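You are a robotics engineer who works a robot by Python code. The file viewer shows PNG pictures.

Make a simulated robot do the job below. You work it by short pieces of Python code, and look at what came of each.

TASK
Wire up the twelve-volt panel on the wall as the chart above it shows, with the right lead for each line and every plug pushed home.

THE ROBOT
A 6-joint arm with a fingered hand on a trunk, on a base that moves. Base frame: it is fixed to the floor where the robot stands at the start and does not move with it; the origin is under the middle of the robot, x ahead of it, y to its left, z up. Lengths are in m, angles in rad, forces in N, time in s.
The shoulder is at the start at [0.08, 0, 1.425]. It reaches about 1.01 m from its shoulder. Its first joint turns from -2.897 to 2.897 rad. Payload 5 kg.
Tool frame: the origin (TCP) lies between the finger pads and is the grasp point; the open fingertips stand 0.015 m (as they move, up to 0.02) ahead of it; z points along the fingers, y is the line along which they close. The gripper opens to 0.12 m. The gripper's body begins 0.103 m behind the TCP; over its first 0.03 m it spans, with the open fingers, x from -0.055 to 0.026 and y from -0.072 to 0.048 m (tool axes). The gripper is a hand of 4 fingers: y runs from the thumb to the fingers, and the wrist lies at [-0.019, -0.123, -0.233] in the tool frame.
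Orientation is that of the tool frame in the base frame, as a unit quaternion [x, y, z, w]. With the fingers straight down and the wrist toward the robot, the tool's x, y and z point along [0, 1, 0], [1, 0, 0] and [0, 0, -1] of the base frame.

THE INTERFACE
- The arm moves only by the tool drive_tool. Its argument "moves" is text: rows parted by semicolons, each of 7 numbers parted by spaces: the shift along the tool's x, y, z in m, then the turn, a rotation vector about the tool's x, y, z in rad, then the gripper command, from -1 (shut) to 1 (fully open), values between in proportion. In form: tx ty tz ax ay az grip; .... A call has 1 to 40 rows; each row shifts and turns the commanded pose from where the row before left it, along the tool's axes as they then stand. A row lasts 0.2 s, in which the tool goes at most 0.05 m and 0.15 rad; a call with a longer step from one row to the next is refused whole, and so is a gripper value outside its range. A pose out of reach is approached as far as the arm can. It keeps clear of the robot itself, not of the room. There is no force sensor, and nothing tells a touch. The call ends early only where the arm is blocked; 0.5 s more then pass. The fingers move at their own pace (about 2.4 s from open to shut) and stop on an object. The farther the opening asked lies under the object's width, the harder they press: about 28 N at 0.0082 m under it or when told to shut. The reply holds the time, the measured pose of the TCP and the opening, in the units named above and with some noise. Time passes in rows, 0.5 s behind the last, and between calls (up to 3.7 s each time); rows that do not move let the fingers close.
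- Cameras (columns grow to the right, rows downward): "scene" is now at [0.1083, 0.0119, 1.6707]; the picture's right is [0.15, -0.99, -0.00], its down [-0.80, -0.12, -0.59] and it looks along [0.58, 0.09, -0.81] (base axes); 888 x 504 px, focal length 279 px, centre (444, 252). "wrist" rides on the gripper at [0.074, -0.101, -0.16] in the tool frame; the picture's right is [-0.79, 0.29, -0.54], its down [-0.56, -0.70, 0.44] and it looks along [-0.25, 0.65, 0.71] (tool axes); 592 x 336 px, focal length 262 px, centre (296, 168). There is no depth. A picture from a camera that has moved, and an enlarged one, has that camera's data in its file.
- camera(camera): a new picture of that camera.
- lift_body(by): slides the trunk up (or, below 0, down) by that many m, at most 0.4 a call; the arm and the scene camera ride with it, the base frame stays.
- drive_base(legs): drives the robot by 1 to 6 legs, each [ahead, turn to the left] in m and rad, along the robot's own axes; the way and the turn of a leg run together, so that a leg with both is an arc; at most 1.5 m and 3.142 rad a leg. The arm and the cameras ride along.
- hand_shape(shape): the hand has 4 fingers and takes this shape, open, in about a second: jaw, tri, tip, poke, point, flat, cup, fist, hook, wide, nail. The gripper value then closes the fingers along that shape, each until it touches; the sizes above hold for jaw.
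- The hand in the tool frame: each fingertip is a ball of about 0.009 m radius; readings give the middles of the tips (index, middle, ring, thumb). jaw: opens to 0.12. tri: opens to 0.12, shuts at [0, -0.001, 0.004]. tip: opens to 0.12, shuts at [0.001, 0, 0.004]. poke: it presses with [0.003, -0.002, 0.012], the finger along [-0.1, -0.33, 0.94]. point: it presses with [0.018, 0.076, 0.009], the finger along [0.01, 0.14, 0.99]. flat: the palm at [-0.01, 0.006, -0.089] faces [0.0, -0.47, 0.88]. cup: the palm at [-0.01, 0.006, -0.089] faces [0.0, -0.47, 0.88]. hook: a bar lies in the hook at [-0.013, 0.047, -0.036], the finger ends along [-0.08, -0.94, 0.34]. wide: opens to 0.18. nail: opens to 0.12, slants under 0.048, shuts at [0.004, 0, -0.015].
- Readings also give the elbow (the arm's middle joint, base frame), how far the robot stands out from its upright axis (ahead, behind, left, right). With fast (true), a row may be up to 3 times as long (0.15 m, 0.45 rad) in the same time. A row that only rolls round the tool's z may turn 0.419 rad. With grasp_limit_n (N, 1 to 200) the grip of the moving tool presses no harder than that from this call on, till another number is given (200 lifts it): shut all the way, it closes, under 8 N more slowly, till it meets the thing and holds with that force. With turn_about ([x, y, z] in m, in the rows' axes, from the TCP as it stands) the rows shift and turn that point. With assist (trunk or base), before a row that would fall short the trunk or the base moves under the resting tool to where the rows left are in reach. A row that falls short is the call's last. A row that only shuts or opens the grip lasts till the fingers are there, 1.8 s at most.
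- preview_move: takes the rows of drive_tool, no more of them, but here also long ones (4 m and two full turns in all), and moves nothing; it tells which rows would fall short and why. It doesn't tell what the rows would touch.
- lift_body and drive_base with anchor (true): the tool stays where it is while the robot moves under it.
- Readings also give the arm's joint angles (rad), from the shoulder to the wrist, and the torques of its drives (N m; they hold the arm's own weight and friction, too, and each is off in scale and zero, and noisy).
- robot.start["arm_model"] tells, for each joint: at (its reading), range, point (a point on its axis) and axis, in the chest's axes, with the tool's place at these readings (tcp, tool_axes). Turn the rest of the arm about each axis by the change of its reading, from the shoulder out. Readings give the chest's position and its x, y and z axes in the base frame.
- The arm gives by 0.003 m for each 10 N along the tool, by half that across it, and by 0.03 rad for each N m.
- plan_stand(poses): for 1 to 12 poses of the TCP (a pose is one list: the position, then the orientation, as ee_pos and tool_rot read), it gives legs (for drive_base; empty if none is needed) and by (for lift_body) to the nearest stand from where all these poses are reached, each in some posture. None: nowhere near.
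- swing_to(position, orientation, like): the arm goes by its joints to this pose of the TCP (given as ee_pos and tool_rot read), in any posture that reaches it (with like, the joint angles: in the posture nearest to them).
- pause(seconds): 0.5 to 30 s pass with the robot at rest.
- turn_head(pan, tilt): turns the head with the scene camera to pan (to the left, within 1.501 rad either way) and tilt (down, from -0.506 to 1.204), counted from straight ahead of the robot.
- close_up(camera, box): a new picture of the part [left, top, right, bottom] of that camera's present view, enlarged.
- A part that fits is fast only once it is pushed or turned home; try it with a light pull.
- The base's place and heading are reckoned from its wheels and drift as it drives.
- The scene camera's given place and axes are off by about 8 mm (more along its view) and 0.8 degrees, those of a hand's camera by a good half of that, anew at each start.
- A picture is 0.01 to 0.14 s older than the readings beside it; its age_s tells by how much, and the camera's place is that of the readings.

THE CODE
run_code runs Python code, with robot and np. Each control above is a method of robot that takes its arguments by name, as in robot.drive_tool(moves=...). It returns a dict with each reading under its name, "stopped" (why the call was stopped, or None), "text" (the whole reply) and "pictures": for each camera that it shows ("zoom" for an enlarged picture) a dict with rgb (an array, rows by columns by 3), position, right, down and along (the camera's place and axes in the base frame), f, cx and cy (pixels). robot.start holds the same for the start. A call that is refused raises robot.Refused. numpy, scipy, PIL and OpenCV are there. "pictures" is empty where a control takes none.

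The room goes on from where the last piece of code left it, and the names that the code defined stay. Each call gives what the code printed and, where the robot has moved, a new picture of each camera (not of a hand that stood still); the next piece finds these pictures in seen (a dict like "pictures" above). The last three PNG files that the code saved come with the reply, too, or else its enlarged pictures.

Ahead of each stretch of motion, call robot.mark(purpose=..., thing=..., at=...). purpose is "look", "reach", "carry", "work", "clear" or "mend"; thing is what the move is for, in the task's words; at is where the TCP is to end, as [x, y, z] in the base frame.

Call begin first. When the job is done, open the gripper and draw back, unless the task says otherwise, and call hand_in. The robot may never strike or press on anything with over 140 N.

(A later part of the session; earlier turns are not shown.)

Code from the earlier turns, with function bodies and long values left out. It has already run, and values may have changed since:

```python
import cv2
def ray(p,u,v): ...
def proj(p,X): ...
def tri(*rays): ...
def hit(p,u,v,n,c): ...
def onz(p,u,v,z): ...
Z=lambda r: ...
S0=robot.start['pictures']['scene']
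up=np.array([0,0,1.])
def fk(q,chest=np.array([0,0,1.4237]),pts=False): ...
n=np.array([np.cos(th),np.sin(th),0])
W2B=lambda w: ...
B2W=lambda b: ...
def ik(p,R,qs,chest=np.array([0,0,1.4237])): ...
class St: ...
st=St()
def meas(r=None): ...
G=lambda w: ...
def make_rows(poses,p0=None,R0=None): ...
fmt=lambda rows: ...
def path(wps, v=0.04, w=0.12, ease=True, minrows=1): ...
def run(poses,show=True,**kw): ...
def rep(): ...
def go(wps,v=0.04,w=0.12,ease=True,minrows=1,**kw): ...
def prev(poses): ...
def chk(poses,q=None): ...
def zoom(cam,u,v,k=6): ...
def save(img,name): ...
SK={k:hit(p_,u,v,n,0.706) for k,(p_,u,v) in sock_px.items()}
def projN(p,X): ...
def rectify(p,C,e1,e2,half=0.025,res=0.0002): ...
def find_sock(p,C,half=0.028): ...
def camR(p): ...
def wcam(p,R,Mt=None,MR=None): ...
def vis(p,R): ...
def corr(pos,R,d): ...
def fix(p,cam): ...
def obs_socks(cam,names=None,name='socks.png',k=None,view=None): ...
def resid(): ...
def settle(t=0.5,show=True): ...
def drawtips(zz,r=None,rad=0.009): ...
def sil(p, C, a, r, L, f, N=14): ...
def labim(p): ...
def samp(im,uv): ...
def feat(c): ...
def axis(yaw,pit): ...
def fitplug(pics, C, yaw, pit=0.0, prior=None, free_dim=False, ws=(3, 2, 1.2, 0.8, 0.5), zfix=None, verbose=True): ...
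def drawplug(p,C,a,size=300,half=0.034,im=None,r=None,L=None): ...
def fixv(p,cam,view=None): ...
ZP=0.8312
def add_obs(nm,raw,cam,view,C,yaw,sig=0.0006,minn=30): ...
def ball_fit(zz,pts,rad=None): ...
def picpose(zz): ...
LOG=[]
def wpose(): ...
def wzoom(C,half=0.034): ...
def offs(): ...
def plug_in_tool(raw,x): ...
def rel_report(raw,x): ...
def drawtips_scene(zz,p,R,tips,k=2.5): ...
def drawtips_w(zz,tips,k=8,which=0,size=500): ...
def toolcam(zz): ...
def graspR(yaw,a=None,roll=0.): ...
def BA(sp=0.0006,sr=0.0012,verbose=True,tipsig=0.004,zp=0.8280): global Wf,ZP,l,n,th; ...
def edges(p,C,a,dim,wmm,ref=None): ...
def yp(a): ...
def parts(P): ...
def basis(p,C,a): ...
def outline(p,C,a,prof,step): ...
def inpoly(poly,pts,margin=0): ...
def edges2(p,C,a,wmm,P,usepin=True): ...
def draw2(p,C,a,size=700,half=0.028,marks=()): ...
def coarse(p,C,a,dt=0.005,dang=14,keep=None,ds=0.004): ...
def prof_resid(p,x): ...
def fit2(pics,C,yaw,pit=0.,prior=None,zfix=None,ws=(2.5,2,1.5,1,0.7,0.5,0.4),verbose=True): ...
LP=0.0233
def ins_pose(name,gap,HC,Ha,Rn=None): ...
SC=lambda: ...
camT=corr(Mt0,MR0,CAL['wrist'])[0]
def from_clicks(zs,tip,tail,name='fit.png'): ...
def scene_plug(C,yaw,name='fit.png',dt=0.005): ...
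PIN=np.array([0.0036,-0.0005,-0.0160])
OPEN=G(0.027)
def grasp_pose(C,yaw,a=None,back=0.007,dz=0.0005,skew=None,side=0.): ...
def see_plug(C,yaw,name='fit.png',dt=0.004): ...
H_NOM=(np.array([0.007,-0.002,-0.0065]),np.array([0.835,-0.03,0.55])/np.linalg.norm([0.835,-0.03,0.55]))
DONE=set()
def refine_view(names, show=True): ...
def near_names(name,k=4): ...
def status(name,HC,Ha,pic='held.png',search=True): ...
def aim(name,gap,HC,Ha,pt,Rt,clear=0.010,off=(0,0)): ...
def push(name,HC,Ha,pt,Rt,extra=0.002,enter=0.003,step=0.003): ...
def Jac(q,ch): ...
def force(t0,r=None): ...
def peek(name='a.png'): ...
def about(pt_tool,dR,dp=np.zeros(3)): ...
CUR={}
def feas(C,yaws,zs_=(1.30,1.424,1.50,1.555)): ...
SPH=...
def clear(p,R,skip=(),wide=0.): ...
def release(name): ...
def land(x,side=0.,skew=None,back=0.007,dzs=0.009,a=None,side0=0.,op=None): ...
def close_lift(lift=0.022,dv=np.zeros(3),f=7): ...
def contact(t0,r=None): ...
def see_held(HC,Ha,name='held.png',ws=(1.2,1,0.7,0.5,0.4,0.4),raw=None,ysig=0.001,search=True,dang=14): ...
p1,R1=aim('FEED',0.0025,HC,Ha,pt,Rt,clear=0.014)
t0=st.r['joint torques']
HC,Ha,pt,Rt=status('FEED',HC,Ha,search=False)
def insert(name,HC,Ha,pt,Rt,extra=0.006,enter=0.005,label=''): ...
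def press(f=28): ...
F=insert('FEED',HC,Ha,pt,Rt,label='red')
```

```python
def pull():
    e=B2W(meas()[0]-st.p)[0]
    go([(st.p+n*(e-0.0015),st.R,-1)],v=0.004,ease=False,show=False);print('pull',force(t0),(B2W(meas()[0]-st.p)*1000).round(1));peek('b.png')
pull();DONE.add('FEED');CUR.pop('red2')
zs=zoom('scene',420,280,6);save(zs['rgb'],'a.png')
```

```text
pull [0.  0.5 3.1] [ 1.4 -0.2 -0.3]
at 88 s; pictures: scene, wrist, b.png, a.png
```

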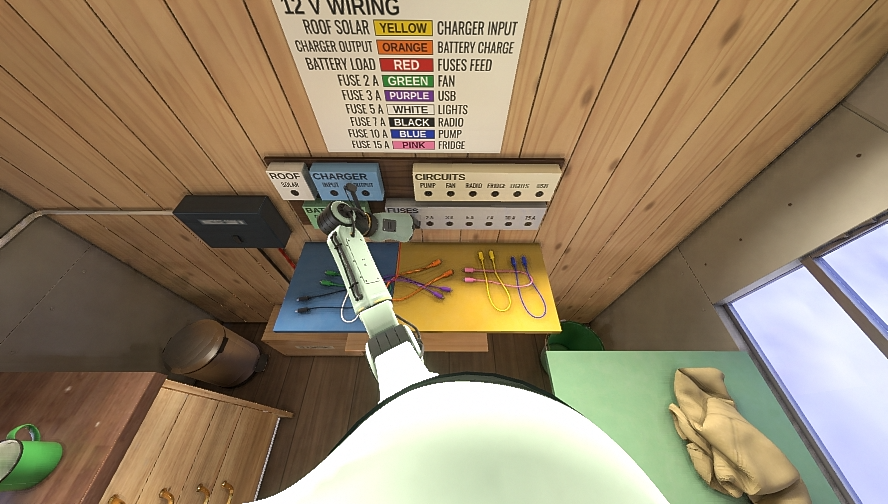

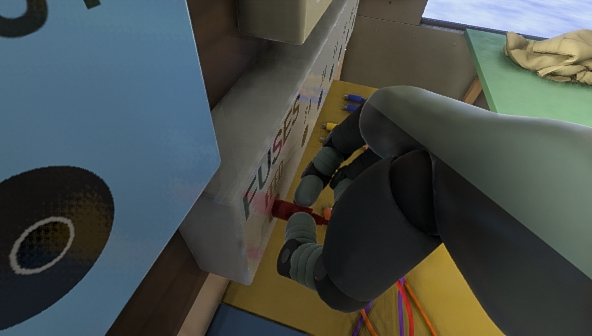

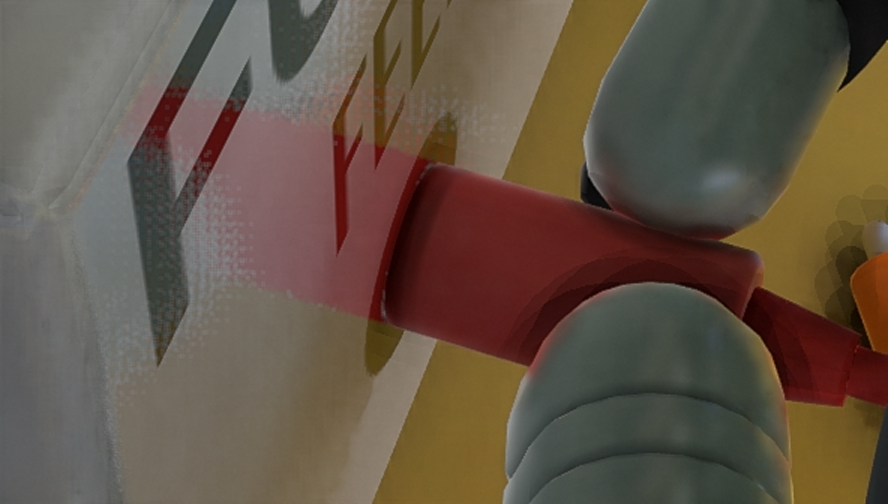

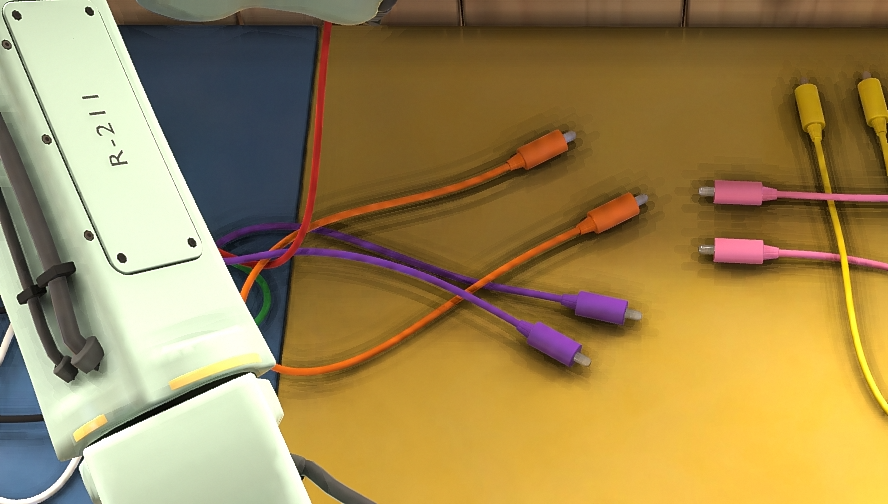

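```python
for k,a_,b_ in [('orange1',(576,134),(507,168)),('orange2',(647,198),(578,231)),('purple1',(641,315),(562,298)),('purple2',(590,363),(518,324))]:
    print(k,end=' ');CUR[k]=from_clicks(zs,a_,b_,None)
x=CUR['orange2']
for tl in (28,31,34):
  for sk in (15,24):
    pg,Rg=grasp_pose(x[:3],x[3],a=np.radians(tl),skew=np.radians(sk),back=0.003,dz=0.004)
    q,e=ik(pg,Rg,[0,.3,0,1.2,-.8,-1.6,2.5]);print(tl,sk,clear(pg,Rg),q.round(2),round(e,4),'cam',B2W(pg+Rg@camT).round(3),'wrist',B2W(pg+Rg@np.array([-0.019,-0.123,-0.233])).round(3))
S_=fix(S0,'scene')
for nm,(u,v) in {'top front R':(262,221),'top front L':(176,219),'bot front R':(285,248),'top back R':(267,196)}.items():
    print(nm,[B2W(hit(S_,u,v,n,c_)).round(3) for c_ in (0.775,0.70,0.68)])
save(zoom('scene',250,225,5)['rgb'],'a.png')
```

```text
orange1 W [0.6758 0.0245 0.8281] yaw -58.9 pit -0.0 n [(55, 14)] med 0.14 sd [0.3 0.3 0. ] [1.1 0.1] dr -0.03
orange2 W [ 0.6315 -0.0177  0.8281] yaw -59.9 pit -0.0 n [(57, 14)] med 0.16 sd [0.3 0.3 0. ] [1.  0.1] dr 0.01
purple1 W [ 0.5692 -0.0101  0.8281] yaw -103.1 pit 0.0 n [(59, 16)] med 0.13 sd [0.2 0.3 0. ] [1.  0.1] dr 0.05
purple2 W [0.5467 0.0164 0.8281] yaw -121.2 pit 0.0 n [(60, 15)] med 0.14 sd [0.2 0.3 0. ] [0.9 0.1] dr 0.06
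28 15 [('orange1', 'thbI', 3.0), ('purple1', 'rngP', 1.0)] [-0.45  0.55  0.    0.89 -0.69 -1.83  2.77] 0.0 cam [0.694 0.06  0.99 ] wrist [0.63  0.158 1.013]
28 24 [('purple1', 'rngP', 1.0)] [-0.46  0.46  0.    1.05 -0.74 -1.79  2.62] 0.0 cam [0.681 0.069 0.99 ] wrist [0.603 0.156 1.013]
31 15 [('orange1', 'thbI', 2.7), ('purple1', 'rngP', -1.7)] [-0.47  0.54  0.    0.89 -0.72 -1.82  2.81] 0.0 cam [0.688 0.066 0.989] wrist [0.624 0.164 1.006]
31 24 [('purple1', 'rngm', 1.0), ('purple1', 'rngP', -1.6)] [-0.48  0.44  0.    1.05 -0.77 -1.77  2.66] 0.0 cam [0.675 0.074 0.989] wrist [0.596 0.161 1.006]
34 15 [('orange1', 'thbI', 2.4), ('purple1', 'rngP', -4.3)] [-0.48  0.53  0.    0.88 -0.76 -1.8   2.86] 0.0 cam [0.682 0.072 0.988] wrist [0.617 0.171 0.999]
34 24 [('purple1', 'rngm', -1.2), ('purple1', 'rngP', -4.3)] [-0.49  0.43  0.    1.05 -0.81 -1.75  2.7 ] 0.0 cam [0.668 0.079 0.988] wrist [0.588 0.166 0.999]
top front R [array([0.775, 0.632, 0.939]), array([0.7  , 0.56 , 1.022]), array([0.68 , 0.541, 1.044])]
top front L [array([0.775, 0.923, 0.947]), array([0.7  , 0.818, 1.03 ]), array([0.68 , 0.79 , 1.052])]
bot front R [array([0.775, 0.623, 0.781]), array([0.7  , 0.552, 0.883]), array([0.68 , 0.533, 0.91 ])]
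top back R [array([0.775, 0.555, 1.056]), array([0.7  , 0.492, 1.126]), array([0.68 , 0.475, 1.144])]
at 88 s; pictures: a.png
```

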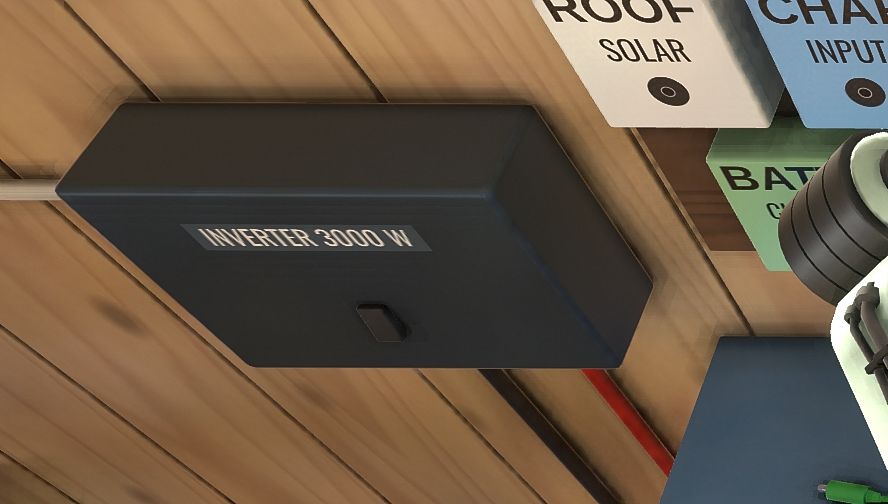

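```python
def release(name):
    robot.mark(purpose='clear',thing='plug in '+name,at=(st.p+up*0.03-n*0.022).round(3).tolist())
    run([(st.p+n*0.0015,st.R,st.g)],show=False);run([(st.p,st.R,OPEN)],show=False)
def trace(ps,step=2):
    Q=chk(ps)
    print('ik err max %.4f'%Q[:,-1].max(),'q min',Q[:,:7].min(0).round(2),'q max',Q[:,:7].max(0).round(2))
    for p,R,g in ps[::step]+ps[-1:]: print('  pinch',B2W(p+R@PIN).round(3),'cam',B2W(p+R@camT).round(3),'wrist',B2W(p+R@np.array([-0.019,-0.123,-0.233])).round(2))
gp=dict(a=np.radians(30),skew=np.radians(22),back=0.003);OP2=G(0.030)
pg,Rg=grasp_pose(x[:3],x[3],**gp)
release('FUSES FEED')
ps=path([(st.p+up*0.03-n*0.025,st.R,OPEN),(pg+up*0.10-n*0.015,Rg,OP2),(pg+up*0.022,Rg,OP2)],v=0.035);trace(ps)
run(ps[:3],show=False)
robot.mark(purpose='reach',thing='orange lead, first plug',at=pg.round(3).tolist())
run(ps[3:])
x,raw=see_plug(x[:3],x[3]);rel_report(raw,x)
```

```text
ik err max 0.0000 q min [-0.67  0.39  0.    1.08 -0.89 -2.01  1.95] q max [-0.47  0.5   0.    1.56 -0.76 -1.79  2.64]
  pinch [0.695 0.133 1.008] cam [0.682 0.231 1.166] wrist [0.57 0.26 1.18]
  pinch [0.663 0.121 1.02 ] cam [0.661 0.22  1.178] wrist [0.55 0.26 1.2 ]
  pinch [0.634 0.055 0.991] cam [0.655 0.152 1.149] wrist [0.55 0.21 1.17]
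  pinch [ 0.617 -0.008  0.947] cam [0.659 0.082 1.104] wrist [0.58 0.16 1.12]
  pinch [ 0.619 -0.015  0.894] cam [0.669 0.071 1.051] wrist [0.59 0.16 1.07]
  pinch [ 0.63  -0.015  0.851] cam [0.68  0.071 1.008] wrist [0.6  0.16 1.03]
  pinch [ 0.63  -0.015  0.851] cam [0.68  0.071 1.008] wrist [0.6  0.16 1.03]
t 92.9 W [ 0.6316 -0.017   0.8365] err mm [-2.   1.5  1.6] rot err [-0.0004  0.0034  0.0003] open 0.0297 q [-0.47  0.45  0.    1.09 -0.76 -1.83  2.63] chestz 1.4243
W [ 0.6326 -0.0193  0.8281] yaw -60.6 pit -0.0 n [(59, 22)] med 0.15 sd [0.1 0.1 0. ] [0.4 0.1] dr -0.05
tip 0 fwd/left/up mm [  5.7 -24.7  23.4]
tip 3 fwd/left/up mm [-15.2  19.7  25. ]
at 93 s; pictures: scene, wrist, fit.png
```

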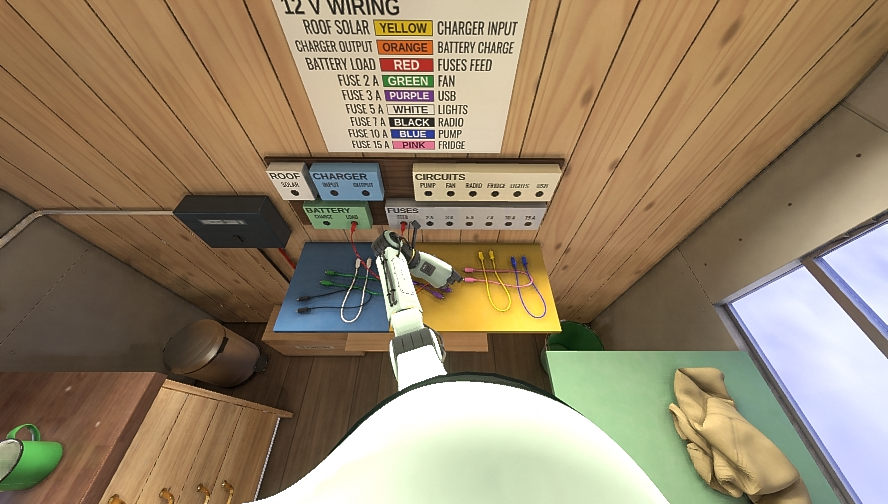

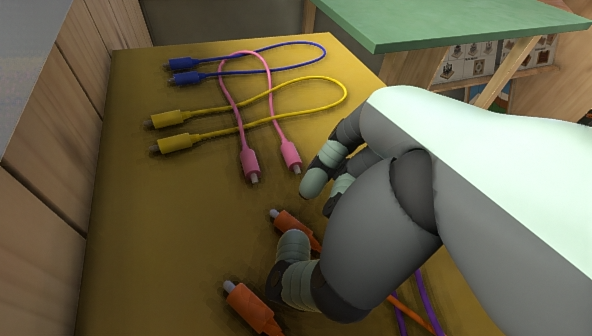

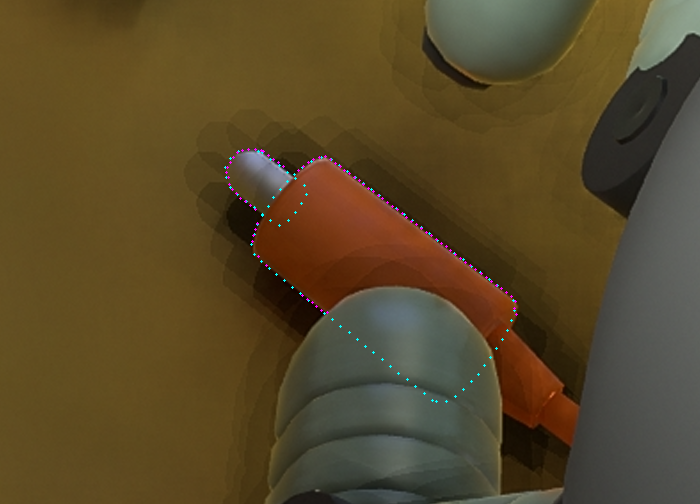

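```python
land(x,side=0.002,side0=0.002,op=OP2,**gp)
x,raw=see_plug(x[:3],x[3]);rel_report(raw,x)
robot.mark(purpose='carry',thing='orange lead to BATTERY CHARGE',at=ins_pose('CHARGE',-0.0092,*H_NOM)[0].round(3).tolist())
close_lift(0.022)
HC,Ha=see_held(np.array([0.005,-0.002,-0.008]),H_NOM[1],dang=20)
```

```text
t 94.0 W [ 0.6354 -0.02    0.8248] err mm [-1.  -0.9 11.9] rot err [0.0075 0.0354 0.0031] open 0.0297 q [-0.46  0.5   0.    0.98 -0.74 -1.81  2.66] chestz 1.4249
pinch height over plug axis 11.9 [-4.08, 10.78, -1.14, 3.18, 3.17, 0.92, 0.16]
W [ 0.6338 -0.0179  0.8281] yaw -60.7 pit -0.0 n [(76, 23)] med 0.22 sd [0.1 0.1 0. ] [0.4 0.1] dr -0.04
tip 0 fwd/left/up mm [  8.9 -22.7  11.7]
tip 3 fwd/left/up mm [-11.5  22.   12.5]
t 96.8 W [ 0.6366 -0.0181  0.8353] err mm [0.2 1.  0.4] rot err [ 0.0043  0.005  -0.0006] open 0.0001 q [-0.47  0.47  0.    1.06 -0.76 -1.83  2.65] chestz 1.4241
[0.0061, 0.0063, -0.0152] [0.0032, -0.0128, -0.0176]
W [ 0.6344 -0.0145  0.8288] yaw -58.2 pit -0.8 n [(28, 23)] med 0.16 sd [0.2 1.  1.7] [0.8 1.4] dr -0.10
HC [-6.  -2.9  5. ] tilt 30.6 skew 19.4 pin [12.9  4.8 16.2] ym -3.7 s -1.5 cam clear 49
at 97 s; pictures: scene, wrist, fit.png, held.png
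```

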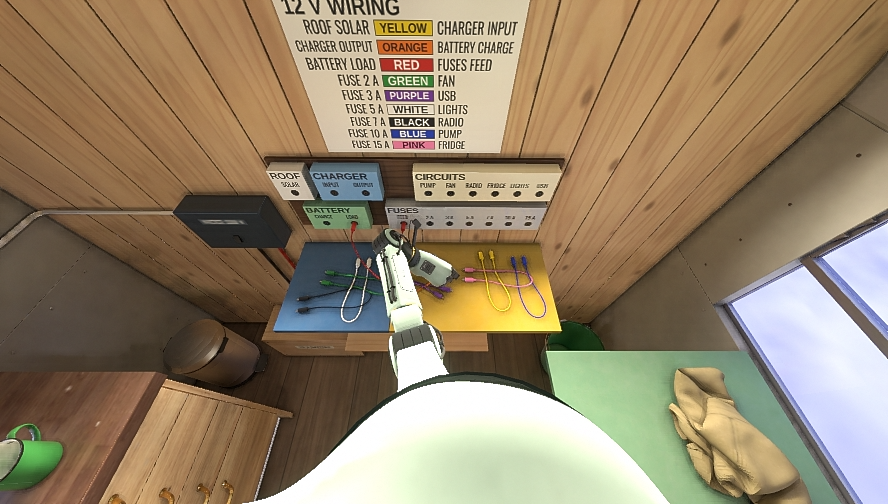

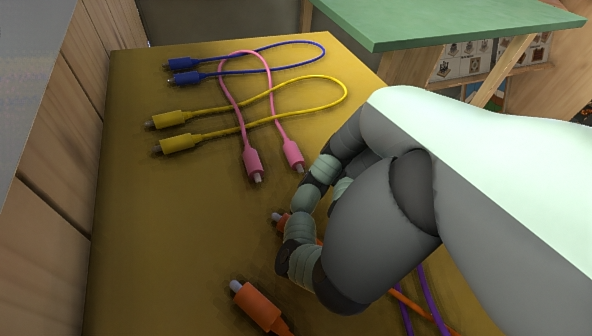

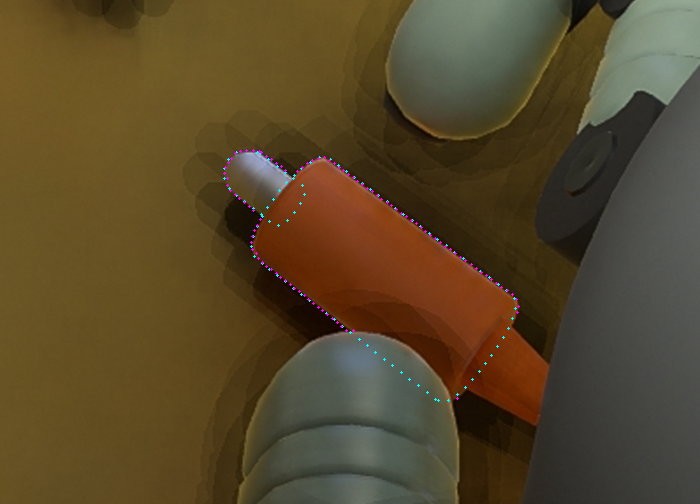

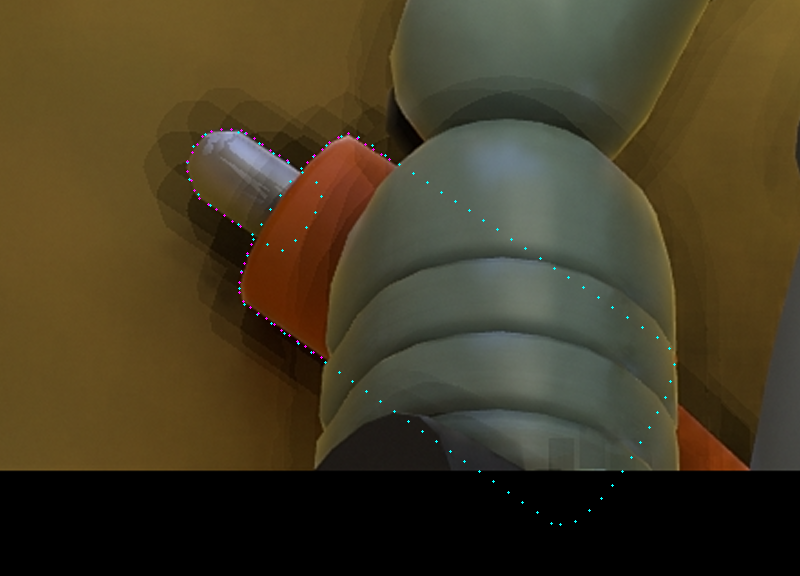

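```python
settle(0.5);tf=st.r['joint torques'];print(tf)
rr=[e for e in LOG if abs(e[0]['time']-94.0)<0.06][0];F,dn,dl=contact(tf,rr[0]);p,R=rr[3];c_=B2W(p+R@PIN)+[dn,dl,0];print(F,c_)
for k in ('midP','midD','rngP','rngD','thbI'):print(k,B2W(p+R@np.array(SPH[k][0])))
zs=zoom('scene',435,283,6);save(zs['rgb'],'a.png')
```

```text
t 97.3 W [ 0.6366 -0.0183  0.8352] err mm [0.2 0.8 0.3] rot err [ 0.0015  0.0035 -0.0015] open 0.0001 q [-0.47  0.47  0.    1.06 -0.76 -1.83  2.65] chestz 1.4242
[-2.81, 23.04, -1.06, 10.93, -1.51, -0.7, -0.31]
-27.360838717549935 [ 0.5823 -0.0231  0.8399]
midP [ 0.5925 -0.0274  0.8543]
midD [ 0.612  -0.0021  0.8546]
rngP [ 0.577  -0.0074  0.8535]
rngD [0.5957 0.016  0.853 ]
thbI [0.6583 0.0288 0.8537]
at 97 s; pictures: scene, wrist, a.png
```

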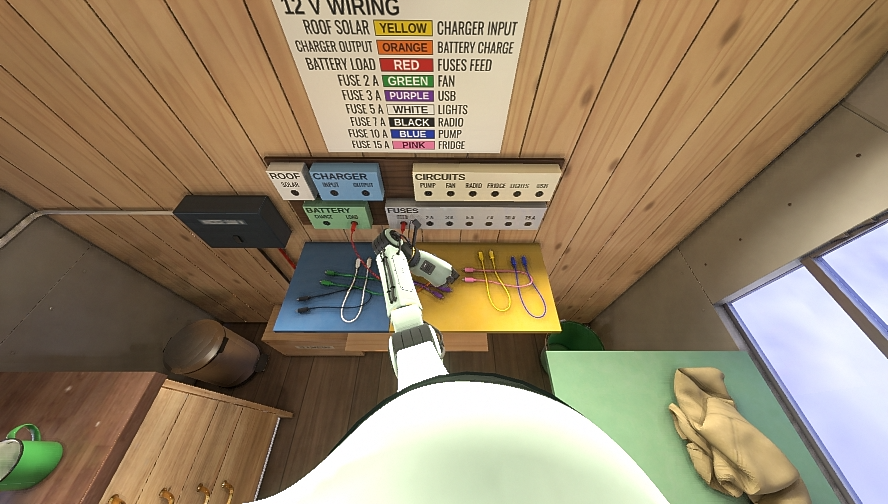

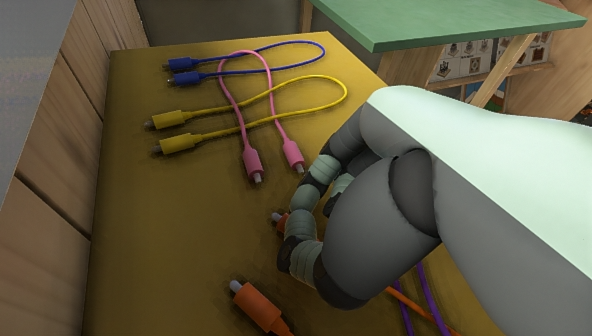

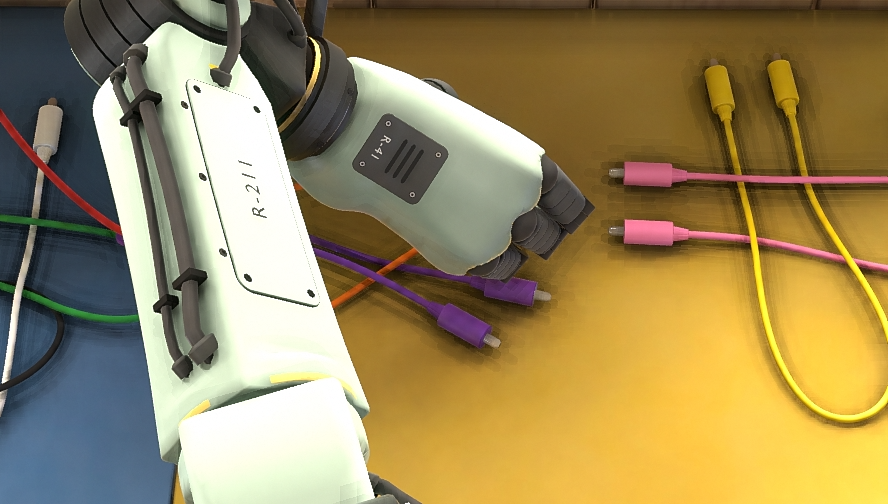

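```python
SPH.update(rngP=([-0.035,0.027,-0.041],9.5),rngm=([-0.035,0.012,-0.045],9.5),rngD=([-0.034,-0.003,-0.049],9.5),midP=([-0.013,0.033,-0.036],9.5),midm=([-0.012,0.017,-0.039],9.5))
CUR['orange2']=np.r_[W2B([0.6344,-0.0145,ZP]),np.radians(-58.2),0,0]
for k in('purple1','purple2','orange1'):
    try: print(k,end=' ');x_=scene_plug(CUR[k][:3],CUR[k][3],None) if k!='orange1' else see_plug(CUR[k][:3],CUR[k][3],None)[0];CUR[k]=x_
    except Exception as e: print(e)
x=CUR['orange2']
for tl in (27,30):
  for sd_,bk in ((0,0.003),(0.012,0.003),(0.018,0.003),(0.024,0.003),(0,-0.012),(0,-0.02)):
    pg,Rg=grasp_pose(x[:3],x[3],a=np.radians(tl),skew=np.radians(22),back=bk,dz=0.004,side=sd_)
    print(tl,sd_,bk,clear(pg,Rg,['orange2'],0.003),'cam',B2W(pg+Rg@camT).round(3))
```

```text
purple1 W [ 0.5692 -0.0097  0.8281] yaw -102.6 pit 0.0 n [(47, 16)] med 0.12 sd [0.2 0.3 0. ] [1.1 0.1] dr 0.01
purple2 W [0.5466 0.0161 0.8281] yaw -121.8 pit 0.0 n [(60, 15)] med 0.15 sd [0.2 0.3 0. ] [0.9 0.1] dr 0.09
orange1 W [0.6767 0.0251 0.8281] yaw -59.5 pit -0.0 n [(99, 23)] med 0.13 sd [0.1 0.1 0. ] [0.2 0.1] dr -0.05
27 0 0.003 [('purple1', 'rngP', -3.7)] cam [0.687 0.07  0.99 ]
27 0.012 0.003 [('orange1', 'thbm', -2.5), ('orange1', 'thbI', 0.8)] cam [0.697 0.077 0.99 ]
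27 0.018 0.003 [('orange1', 'thb', -1.0), ('orange1', 'thbm', -6.5), ('orange1', 'thbI', 1.9)] cam [0.702 0.08  0.99 ]
27 0.024 0.003 [('orange1', 'thb', -6.7), ('orange1', 'thbm', -8.2)] cam [0.707 0.083 0.99 ]
27 0 -0.012 [('orange1', 'thbI', 2.6)] cam [0.695 0.058 0.99 ]
27 0 -0.02 [('orange1', 'thbI', 2.5)] cam [0.699 0.051 0.99 ]
30 0 0.003 [('purple1', 'rngm', 1.5), ('purple1', 'rngP', -5.3)] cam [0.68  0.075 0.99 ]
30 0.012 0.003 [('orange1', 'thbm', -2.5), ('orange1', 'thbI', 0.7), ('purple1', 'rngP', 2.4)] cam [0.69  0.081 0.99 ]
30 0.018 0.003 [('orange1', 'thb', -1.0), ('orange1', 'thbm', -6.6), ('orange1', 'thbI', 1.7)] cam [0.695 0.085 0.99 ]
30 0.024 0.003 [('orange1', 'thb', -6.8), ('orange1', 'thbm', -8.4)] cam [0.7   0.088 0.99 ]
30 0 -0.012 [('orange1', 'thbI', 2.4)] cam [0.688 0.062 0.99 ]
30 0 -0.02 [('orange1', 'thbI', 2.3)] cam [0.692 0.056 0.99 ]
at 97 s; pictures: 382_zoom.png, 384_zoom.png, 386_zoom.png
```

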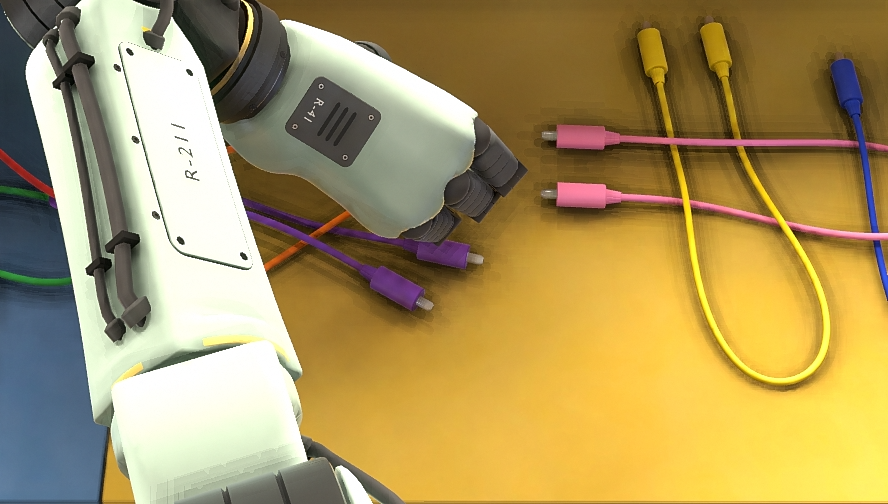

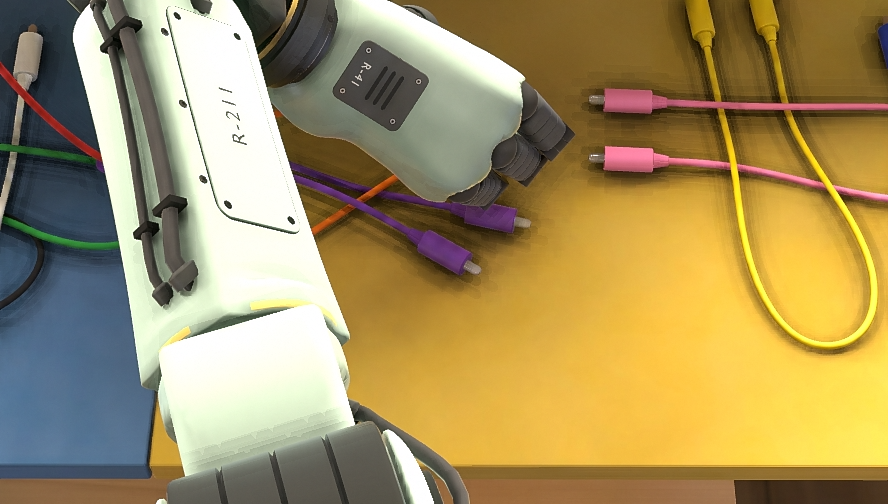

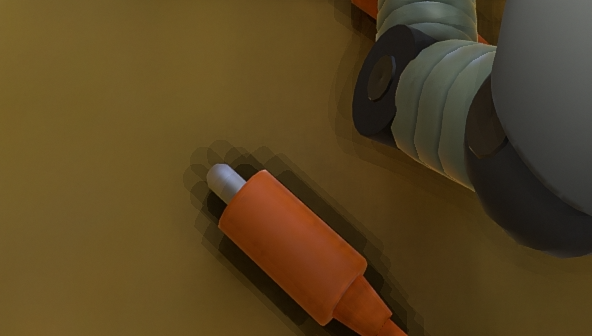

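```python
robot.mark(purpose='mend',thing='orange lead, first plug (missed)',at=grasp_pose(x[:3],x[3],**gp)[0].round(3).tolist())
g2=dict(a=np.radians(30),skew=np.radians(20))
pA,Rg=grasp_pose(x[:3],x[3],back=-0.018,dz=0.0055,side=0.002,**g2);pB=grasp_pose(x[:3],x[3],back=0.006,dz=0.0055,side=0.0,**g2)[0];pC=grasp_pose(x[:3],x[3],back=0.004,dz=0.0005,side=0.001,**g2)[0]
run([(st.p+up*0.004,st.R,OP2)],show=False);run([(st.p,st.R,OP2)],show=False,grasp_limit_n=12);print(st.r['opening'])
go([(pA+up*0.018,Rg,OP2),(pA,Rg,OP2),(pB,Rg,OP2),(pC,Rg,OP2)],v=0.008,ease=False)
def height():
    p,R=wpose();h=((p+R@PIN)[2]-ZP)*1000;print('pinch height over plug axis %.1f'%h,st.r['joint torques']);return h
height();x,raw=see_plug(x[:3],x[3],dt=0.006);rel_report(raw,x)
```

```text
0.0289
t 100.4 W [ 0.6352 -0.0147  0.8159] err mm [-1.5 -0.7  3. ] rot err [-0.0022  0.0015  0.0011] open 0.0291 q [-0.48  0.48  0.    0.98 -0.75 -1.78  2.7 ] chestz 1.4243
pinch height over plug axis 2.1 [-1.9, 20.48, -2.0, 9.32, -0.96, -0.54, -0.45]
W [ 0.6356 -0.0126  0.8281] yaw -59.6 pit -0.0 n [(94, 22)] med 0.14 sd [0.1 0.1 0. ] [0.3 0.1] dr -0.03
tip 0 fwd/left/up mm [  6.1 -25.7   1.1]
tip 3 fwd/left/up mm [-13.1  19.7   2.1]
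at 100 s; pictures: scene, wrist, fit.png
```

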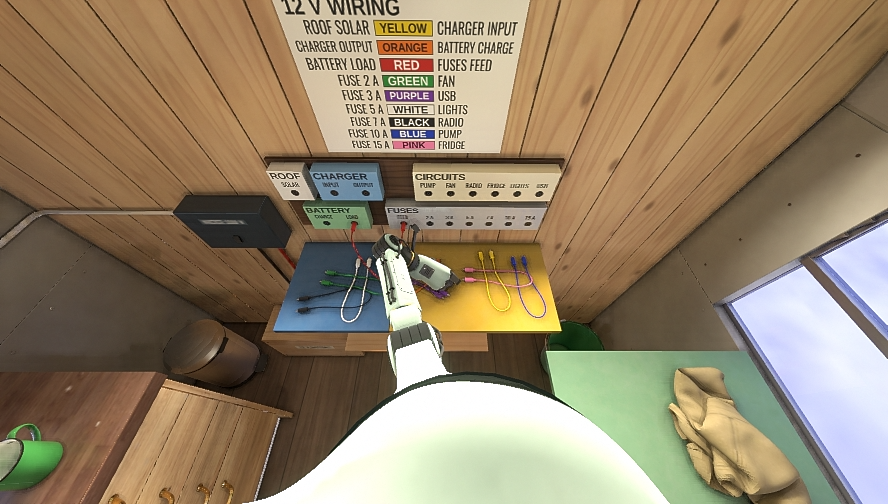

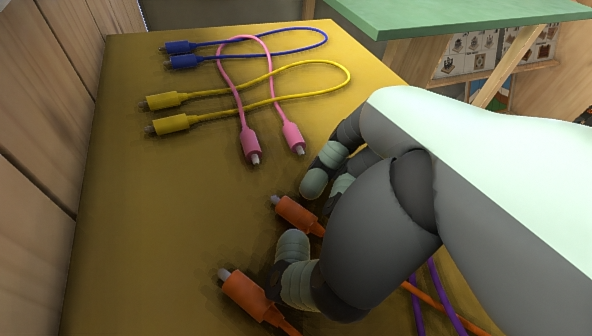

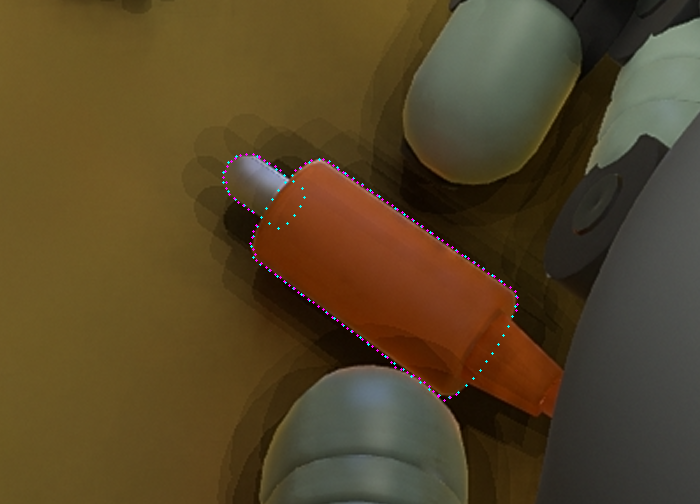

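```python
robot.mark(purpose='carry',thing='orange lead to BATTERY CHARGE',at=ins_pose('CHARGE',-0.0092,*H_NOM)[0].round(3).tolist())
close_lift(0.022)
HC,Ha=see_held(np.array([0.005,-0.002,-0.008]),H_NOM[1],dang=20)
```

```text
t 102.2 W [ 0.6363 -0.0149  0.8335] err mm [-0.4 -0.9 -1.4] rot err [ 0.0013  0.0021 -0.0022] open 0.0026 q [-0.47  0.47  0.    1.06 -0.76 -1.83  2.65] chestz 1.4242
[0.0051, 0.0081, -0.0142] [0.0029, -0.014, -0.0167]
W [ 0.6345 -0.0118  0.8333] yaw -41.2 pit -11.8 n [(22, 17)] med 0.80 sd [0.2 0.9 1.7] [1.2 1.5] dr 0.05
HC [-3.6 -3.3 -0.7] tilt 41.7 skew 2.9 pin [13.8 -2.1 14.8] ym -3.4 s -4.7 cam clear 55
at 102 s; pictures: scene, wrist, held.png
```

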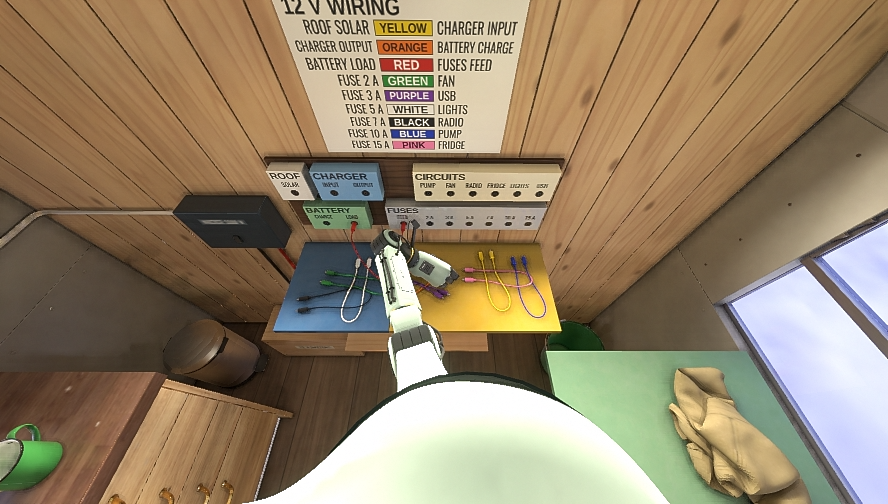

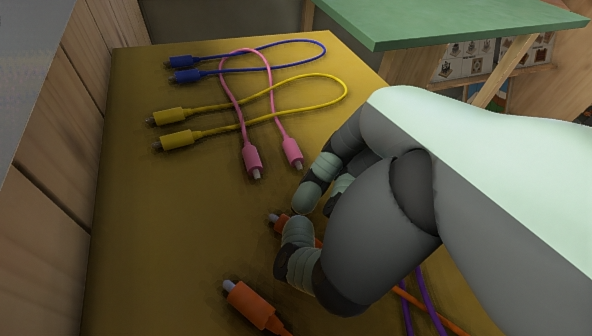

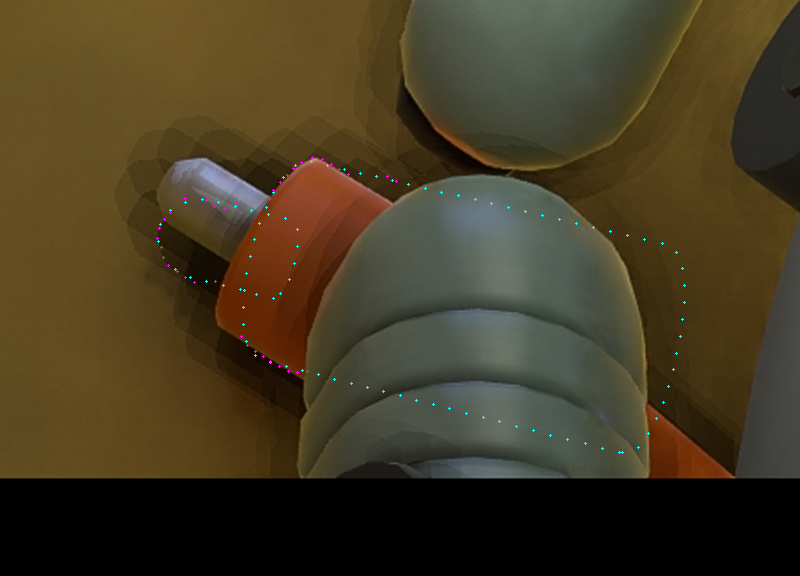

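```python
robot.mark(purpose='mend',thing='orange lead, first plug (missed)',at=grasp_pose(x[:3],x[3],**gp)[0].round(3).tolist())
run([(st.p+up*0.003,st.R,OP2)],show=False);run([(st.p,st.R,OP2)],show=False,grasp_limit_n=12);print(st.r['opening'],st.r['time'])
x,raw=see_plug(x[:3],x[3]+0.05,dt=0.006)
g2=dict(a=np.radians(30),skew=np.radians(18))
pC,Rg=grasp_pose(x[:3],x[3],back=0.004,dz=0.001,side=0.001,**g2)
go([(pC+up*0.012,Rg,OP2),(pC,Rg,OP2)],v=0.009,ease=False)
h=height();x,raw=see_plug(x[:3],x[3],dt=0.006);rel_report(raw,x)
def gap(): ft=np.array(st.r['fingertips']);return ft[0,1]-ft[3,1]
def shut(f=10):
    t_=st.r['time'];run([(st.p,st.R,-1.0)],grasp_limit_n=f,show=False);print('shut %.1f s, tips apart %.1f'%(st.r['time']-t_,gap()*1000))
    for i in range(2):
        if gap()<0.032: break
        run([(st.p+up*0.0005*j,st.R,-1.0) for j in(1,2,3)],show=False);print('tips apart %.1f'%(gap()*1000))
    return gap()<0.033
def lift(h=0.022,dv=np.zeros(3)):
    go([(st.p+up*h+dv,st.R,-1)],v=0.008,ease=False);ft=st.r['fingertips'];print(ft[0],ft[3])
if h<6.5:
    print(shut());save(zoom('wrist',295,215,6)['rgb'],'a.png')
```

```text
0.0292 103.3
W [ 0.6357 -0.0112  0.8281] yaw -54.0 pit -0.0 n [(36, 23)] med 0.16 sd [0.2 0.1 0. ] [0.5 0.1] dr -0.05
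t 104.4 W [ 0.638  -0.0105  0.8148] err mm [0.2 0.1 1.4] rot err [-0.0014  0.0039  0.0035] open 0.0299 q [-0.48  0.47  0.    1.   -0.76 -1.77  2.67] chestz 1.425
pinch height over plug axis 2.8 [-2.09, 20.73, -0.98, 9.99, -0.94, -0.36, -0.35]
W [ 0.6372 -0.0123  0.8281] yaw -54.2 pit -0.0 n [(95, 22)] med 0.18 sd [0.1 0.1 0. ] [0.3 0.1] dr -0.01
tip 0 fwd/left/up mm [  2.8 -23.5   2.7]
tip 3 fwd/left/up mm [-14.2  21.7   2.3]
shut 0.7 s, tips apart 35.9
tips apart 28.4
True
at 106 s; pictures: scene, wrist, fit.png, a.png
```

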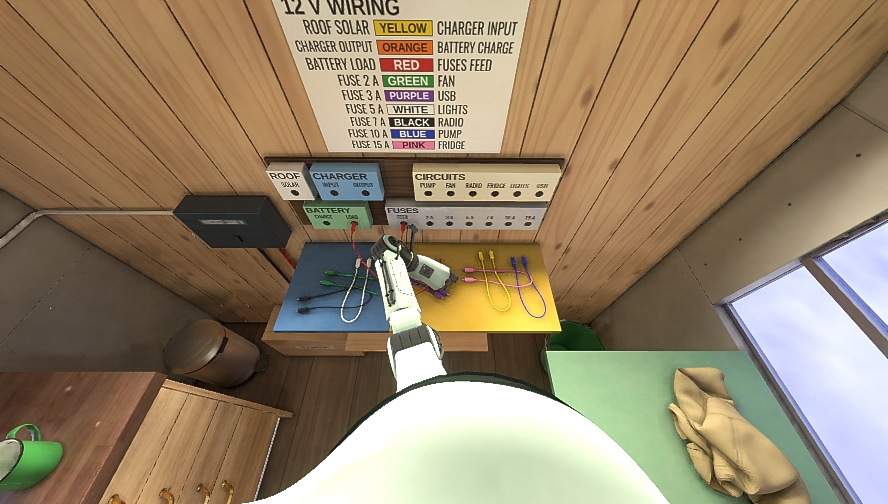

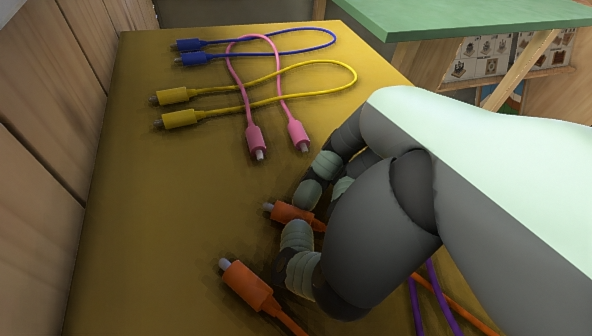

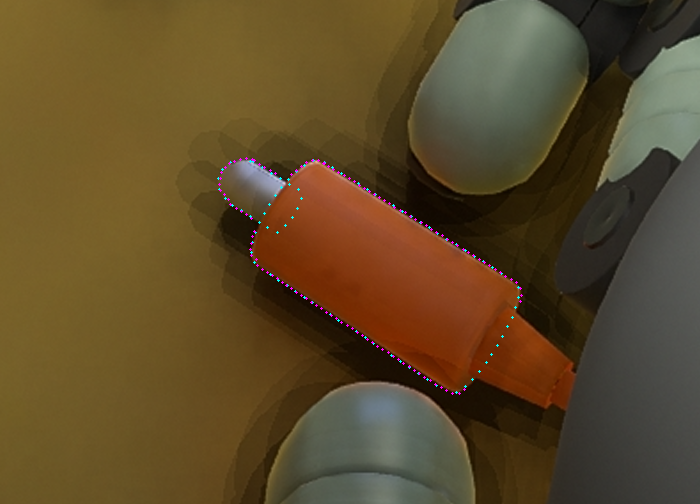

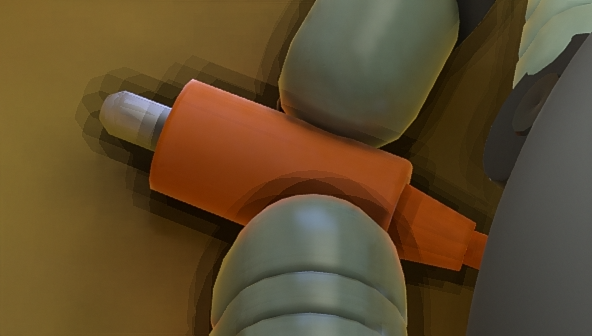

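```python
robot.mark(purpose='carry',thing='orange lead to BATTERY CHARGE',at=ins_pose('CHARGE',-0.0092,*H_NOM)[0].round(3).tolist())
lift(0.03,-n*0.006)
HC,Ha=see_held(np.array([0.005,-0.002,-0.008]),H_NOM[1],dang=20)
def held_ok(): return 0.0235<gap()<0.033
def at(w,R): return (W2B(w)-R@PIN,R,st.g)
if held_ok():
    ps=path([at([0.60,0.03,0.93],graspR(np.radians(-20),np.radians(30))),at([0.585,0.16,0.985],graspR(np.radians(5),np.radians(30)))],v=0.025);trace(ps,3)
    run(ps,grasp_limit_n=13);print(gap())
    HC,Ha=see_held(HC,Ha,'fit.png')
```

```text
t 107.5 W [ 0.6324 -0.0111  0.8442] err mm [ 0.6 -0.4 -0.7] rot err [0.0009 0.003  0.0021] open 0.0059 q [-0.48  0.43  0.    1.15 -0.77 -1.85  2.59] chestz 1.4244
[0.0059, 0.011, -0.014] [0.0034, -0.0171, -0.0167]
W [ 0.6333 -0.0112  0.8549] yaw -40.4 pit -0.1 n [(49, 24)] med 0.29 sd [0.1 0.5 0.7] [0.8 1.3] dr -0.12
HC [ 6.9 -2.3 -7.9] tilt 29.9 skew 4.6 pin [27.  -0.5  3.6] ym -3.5 s -6.7 cam clear 29
ik err max 0.0000 q min [-0.81  0.25  0.    1.22 -0.87 -1.91  1.97] q max [-0.49  0.41  0.    1.78 -0.79 -1.86  2.54]
  pinch [ 0.624 -0.004  0.87 ] cam [0.668 0.084 1.028] wrist [0.59 0.17 1.05]
  pinch [0.601 0.026 0.926] cam [0.624 0.123 1.084] wrist [0.53 0.19 1.1 ]
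  pinch [0.59  0.079 0.963] cam [0.591 0.178 1.12 ] wrist [0.48 0.22 1.14]
  pinch [0.585 0.149 0.984] cam [0.566 0.246 1.141] wrist [0.45 0.26 1.16]
  pinch [0.585 0.16  0.985] cam [0.563 0.257 1.142] wrist [0.45 0.27 1.16]
t 110.3 W [0.5893 0.1599 0.9683] err mm [-0.6  0.  -1. ] rot err [ 0.0061 -0.0003  0.0013] open 0.0048 q [-0.81  0.26  0.    1.78 -0.86 -1.88  1.97] chestz 1.4244
0.0257
W [0.5907 0.1608 0.9799] yaw 2.0 pit 5.5 n [(49, 26)] med 0.25 sd [0.2 0.3 0.6] [0.9 1.3] dr -0.09
HC [ 7.4 -2.7 -8. ] tilt 24.5 skew 3.1 pin [28.5 -1.4  1.6] ym -3.1 s -6.6 cam clear 11
at 110 s; pictures: scene, wrist, held.png, fit.png
```

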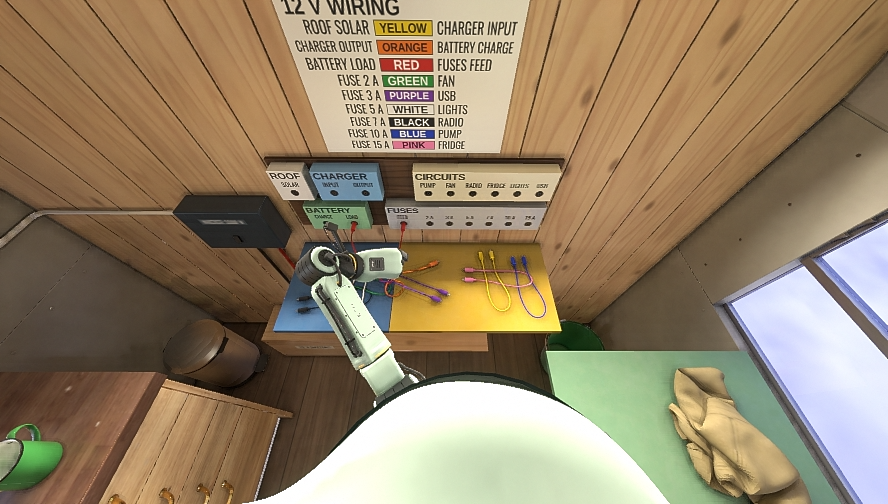

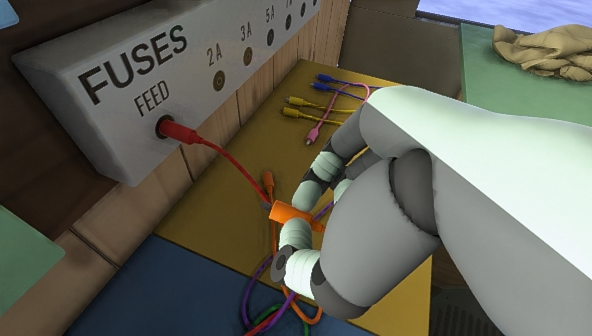

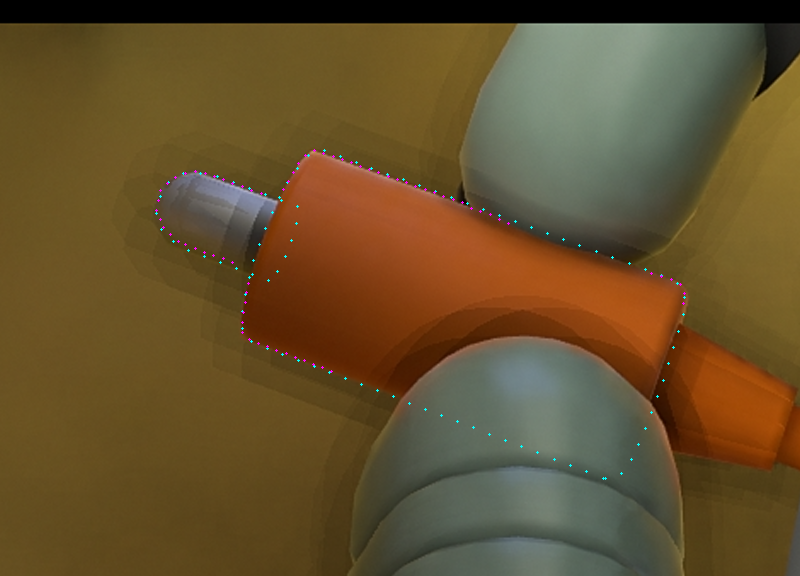

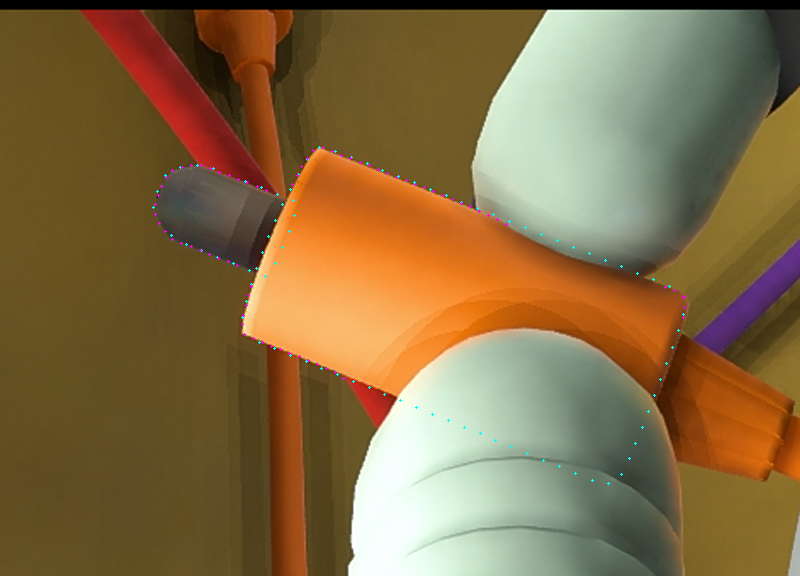

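```python
CUR.pop('orange2',None)
save(zoom('scene',405,285,6)['rgb'],'a.png');save(cv2.resize(zoom('wrist',290,290,3)['rgb'],None,fx=1.5,fy=1.5),'b.png')
```

```text
at 112 s; pictures: a.png, b.png
```

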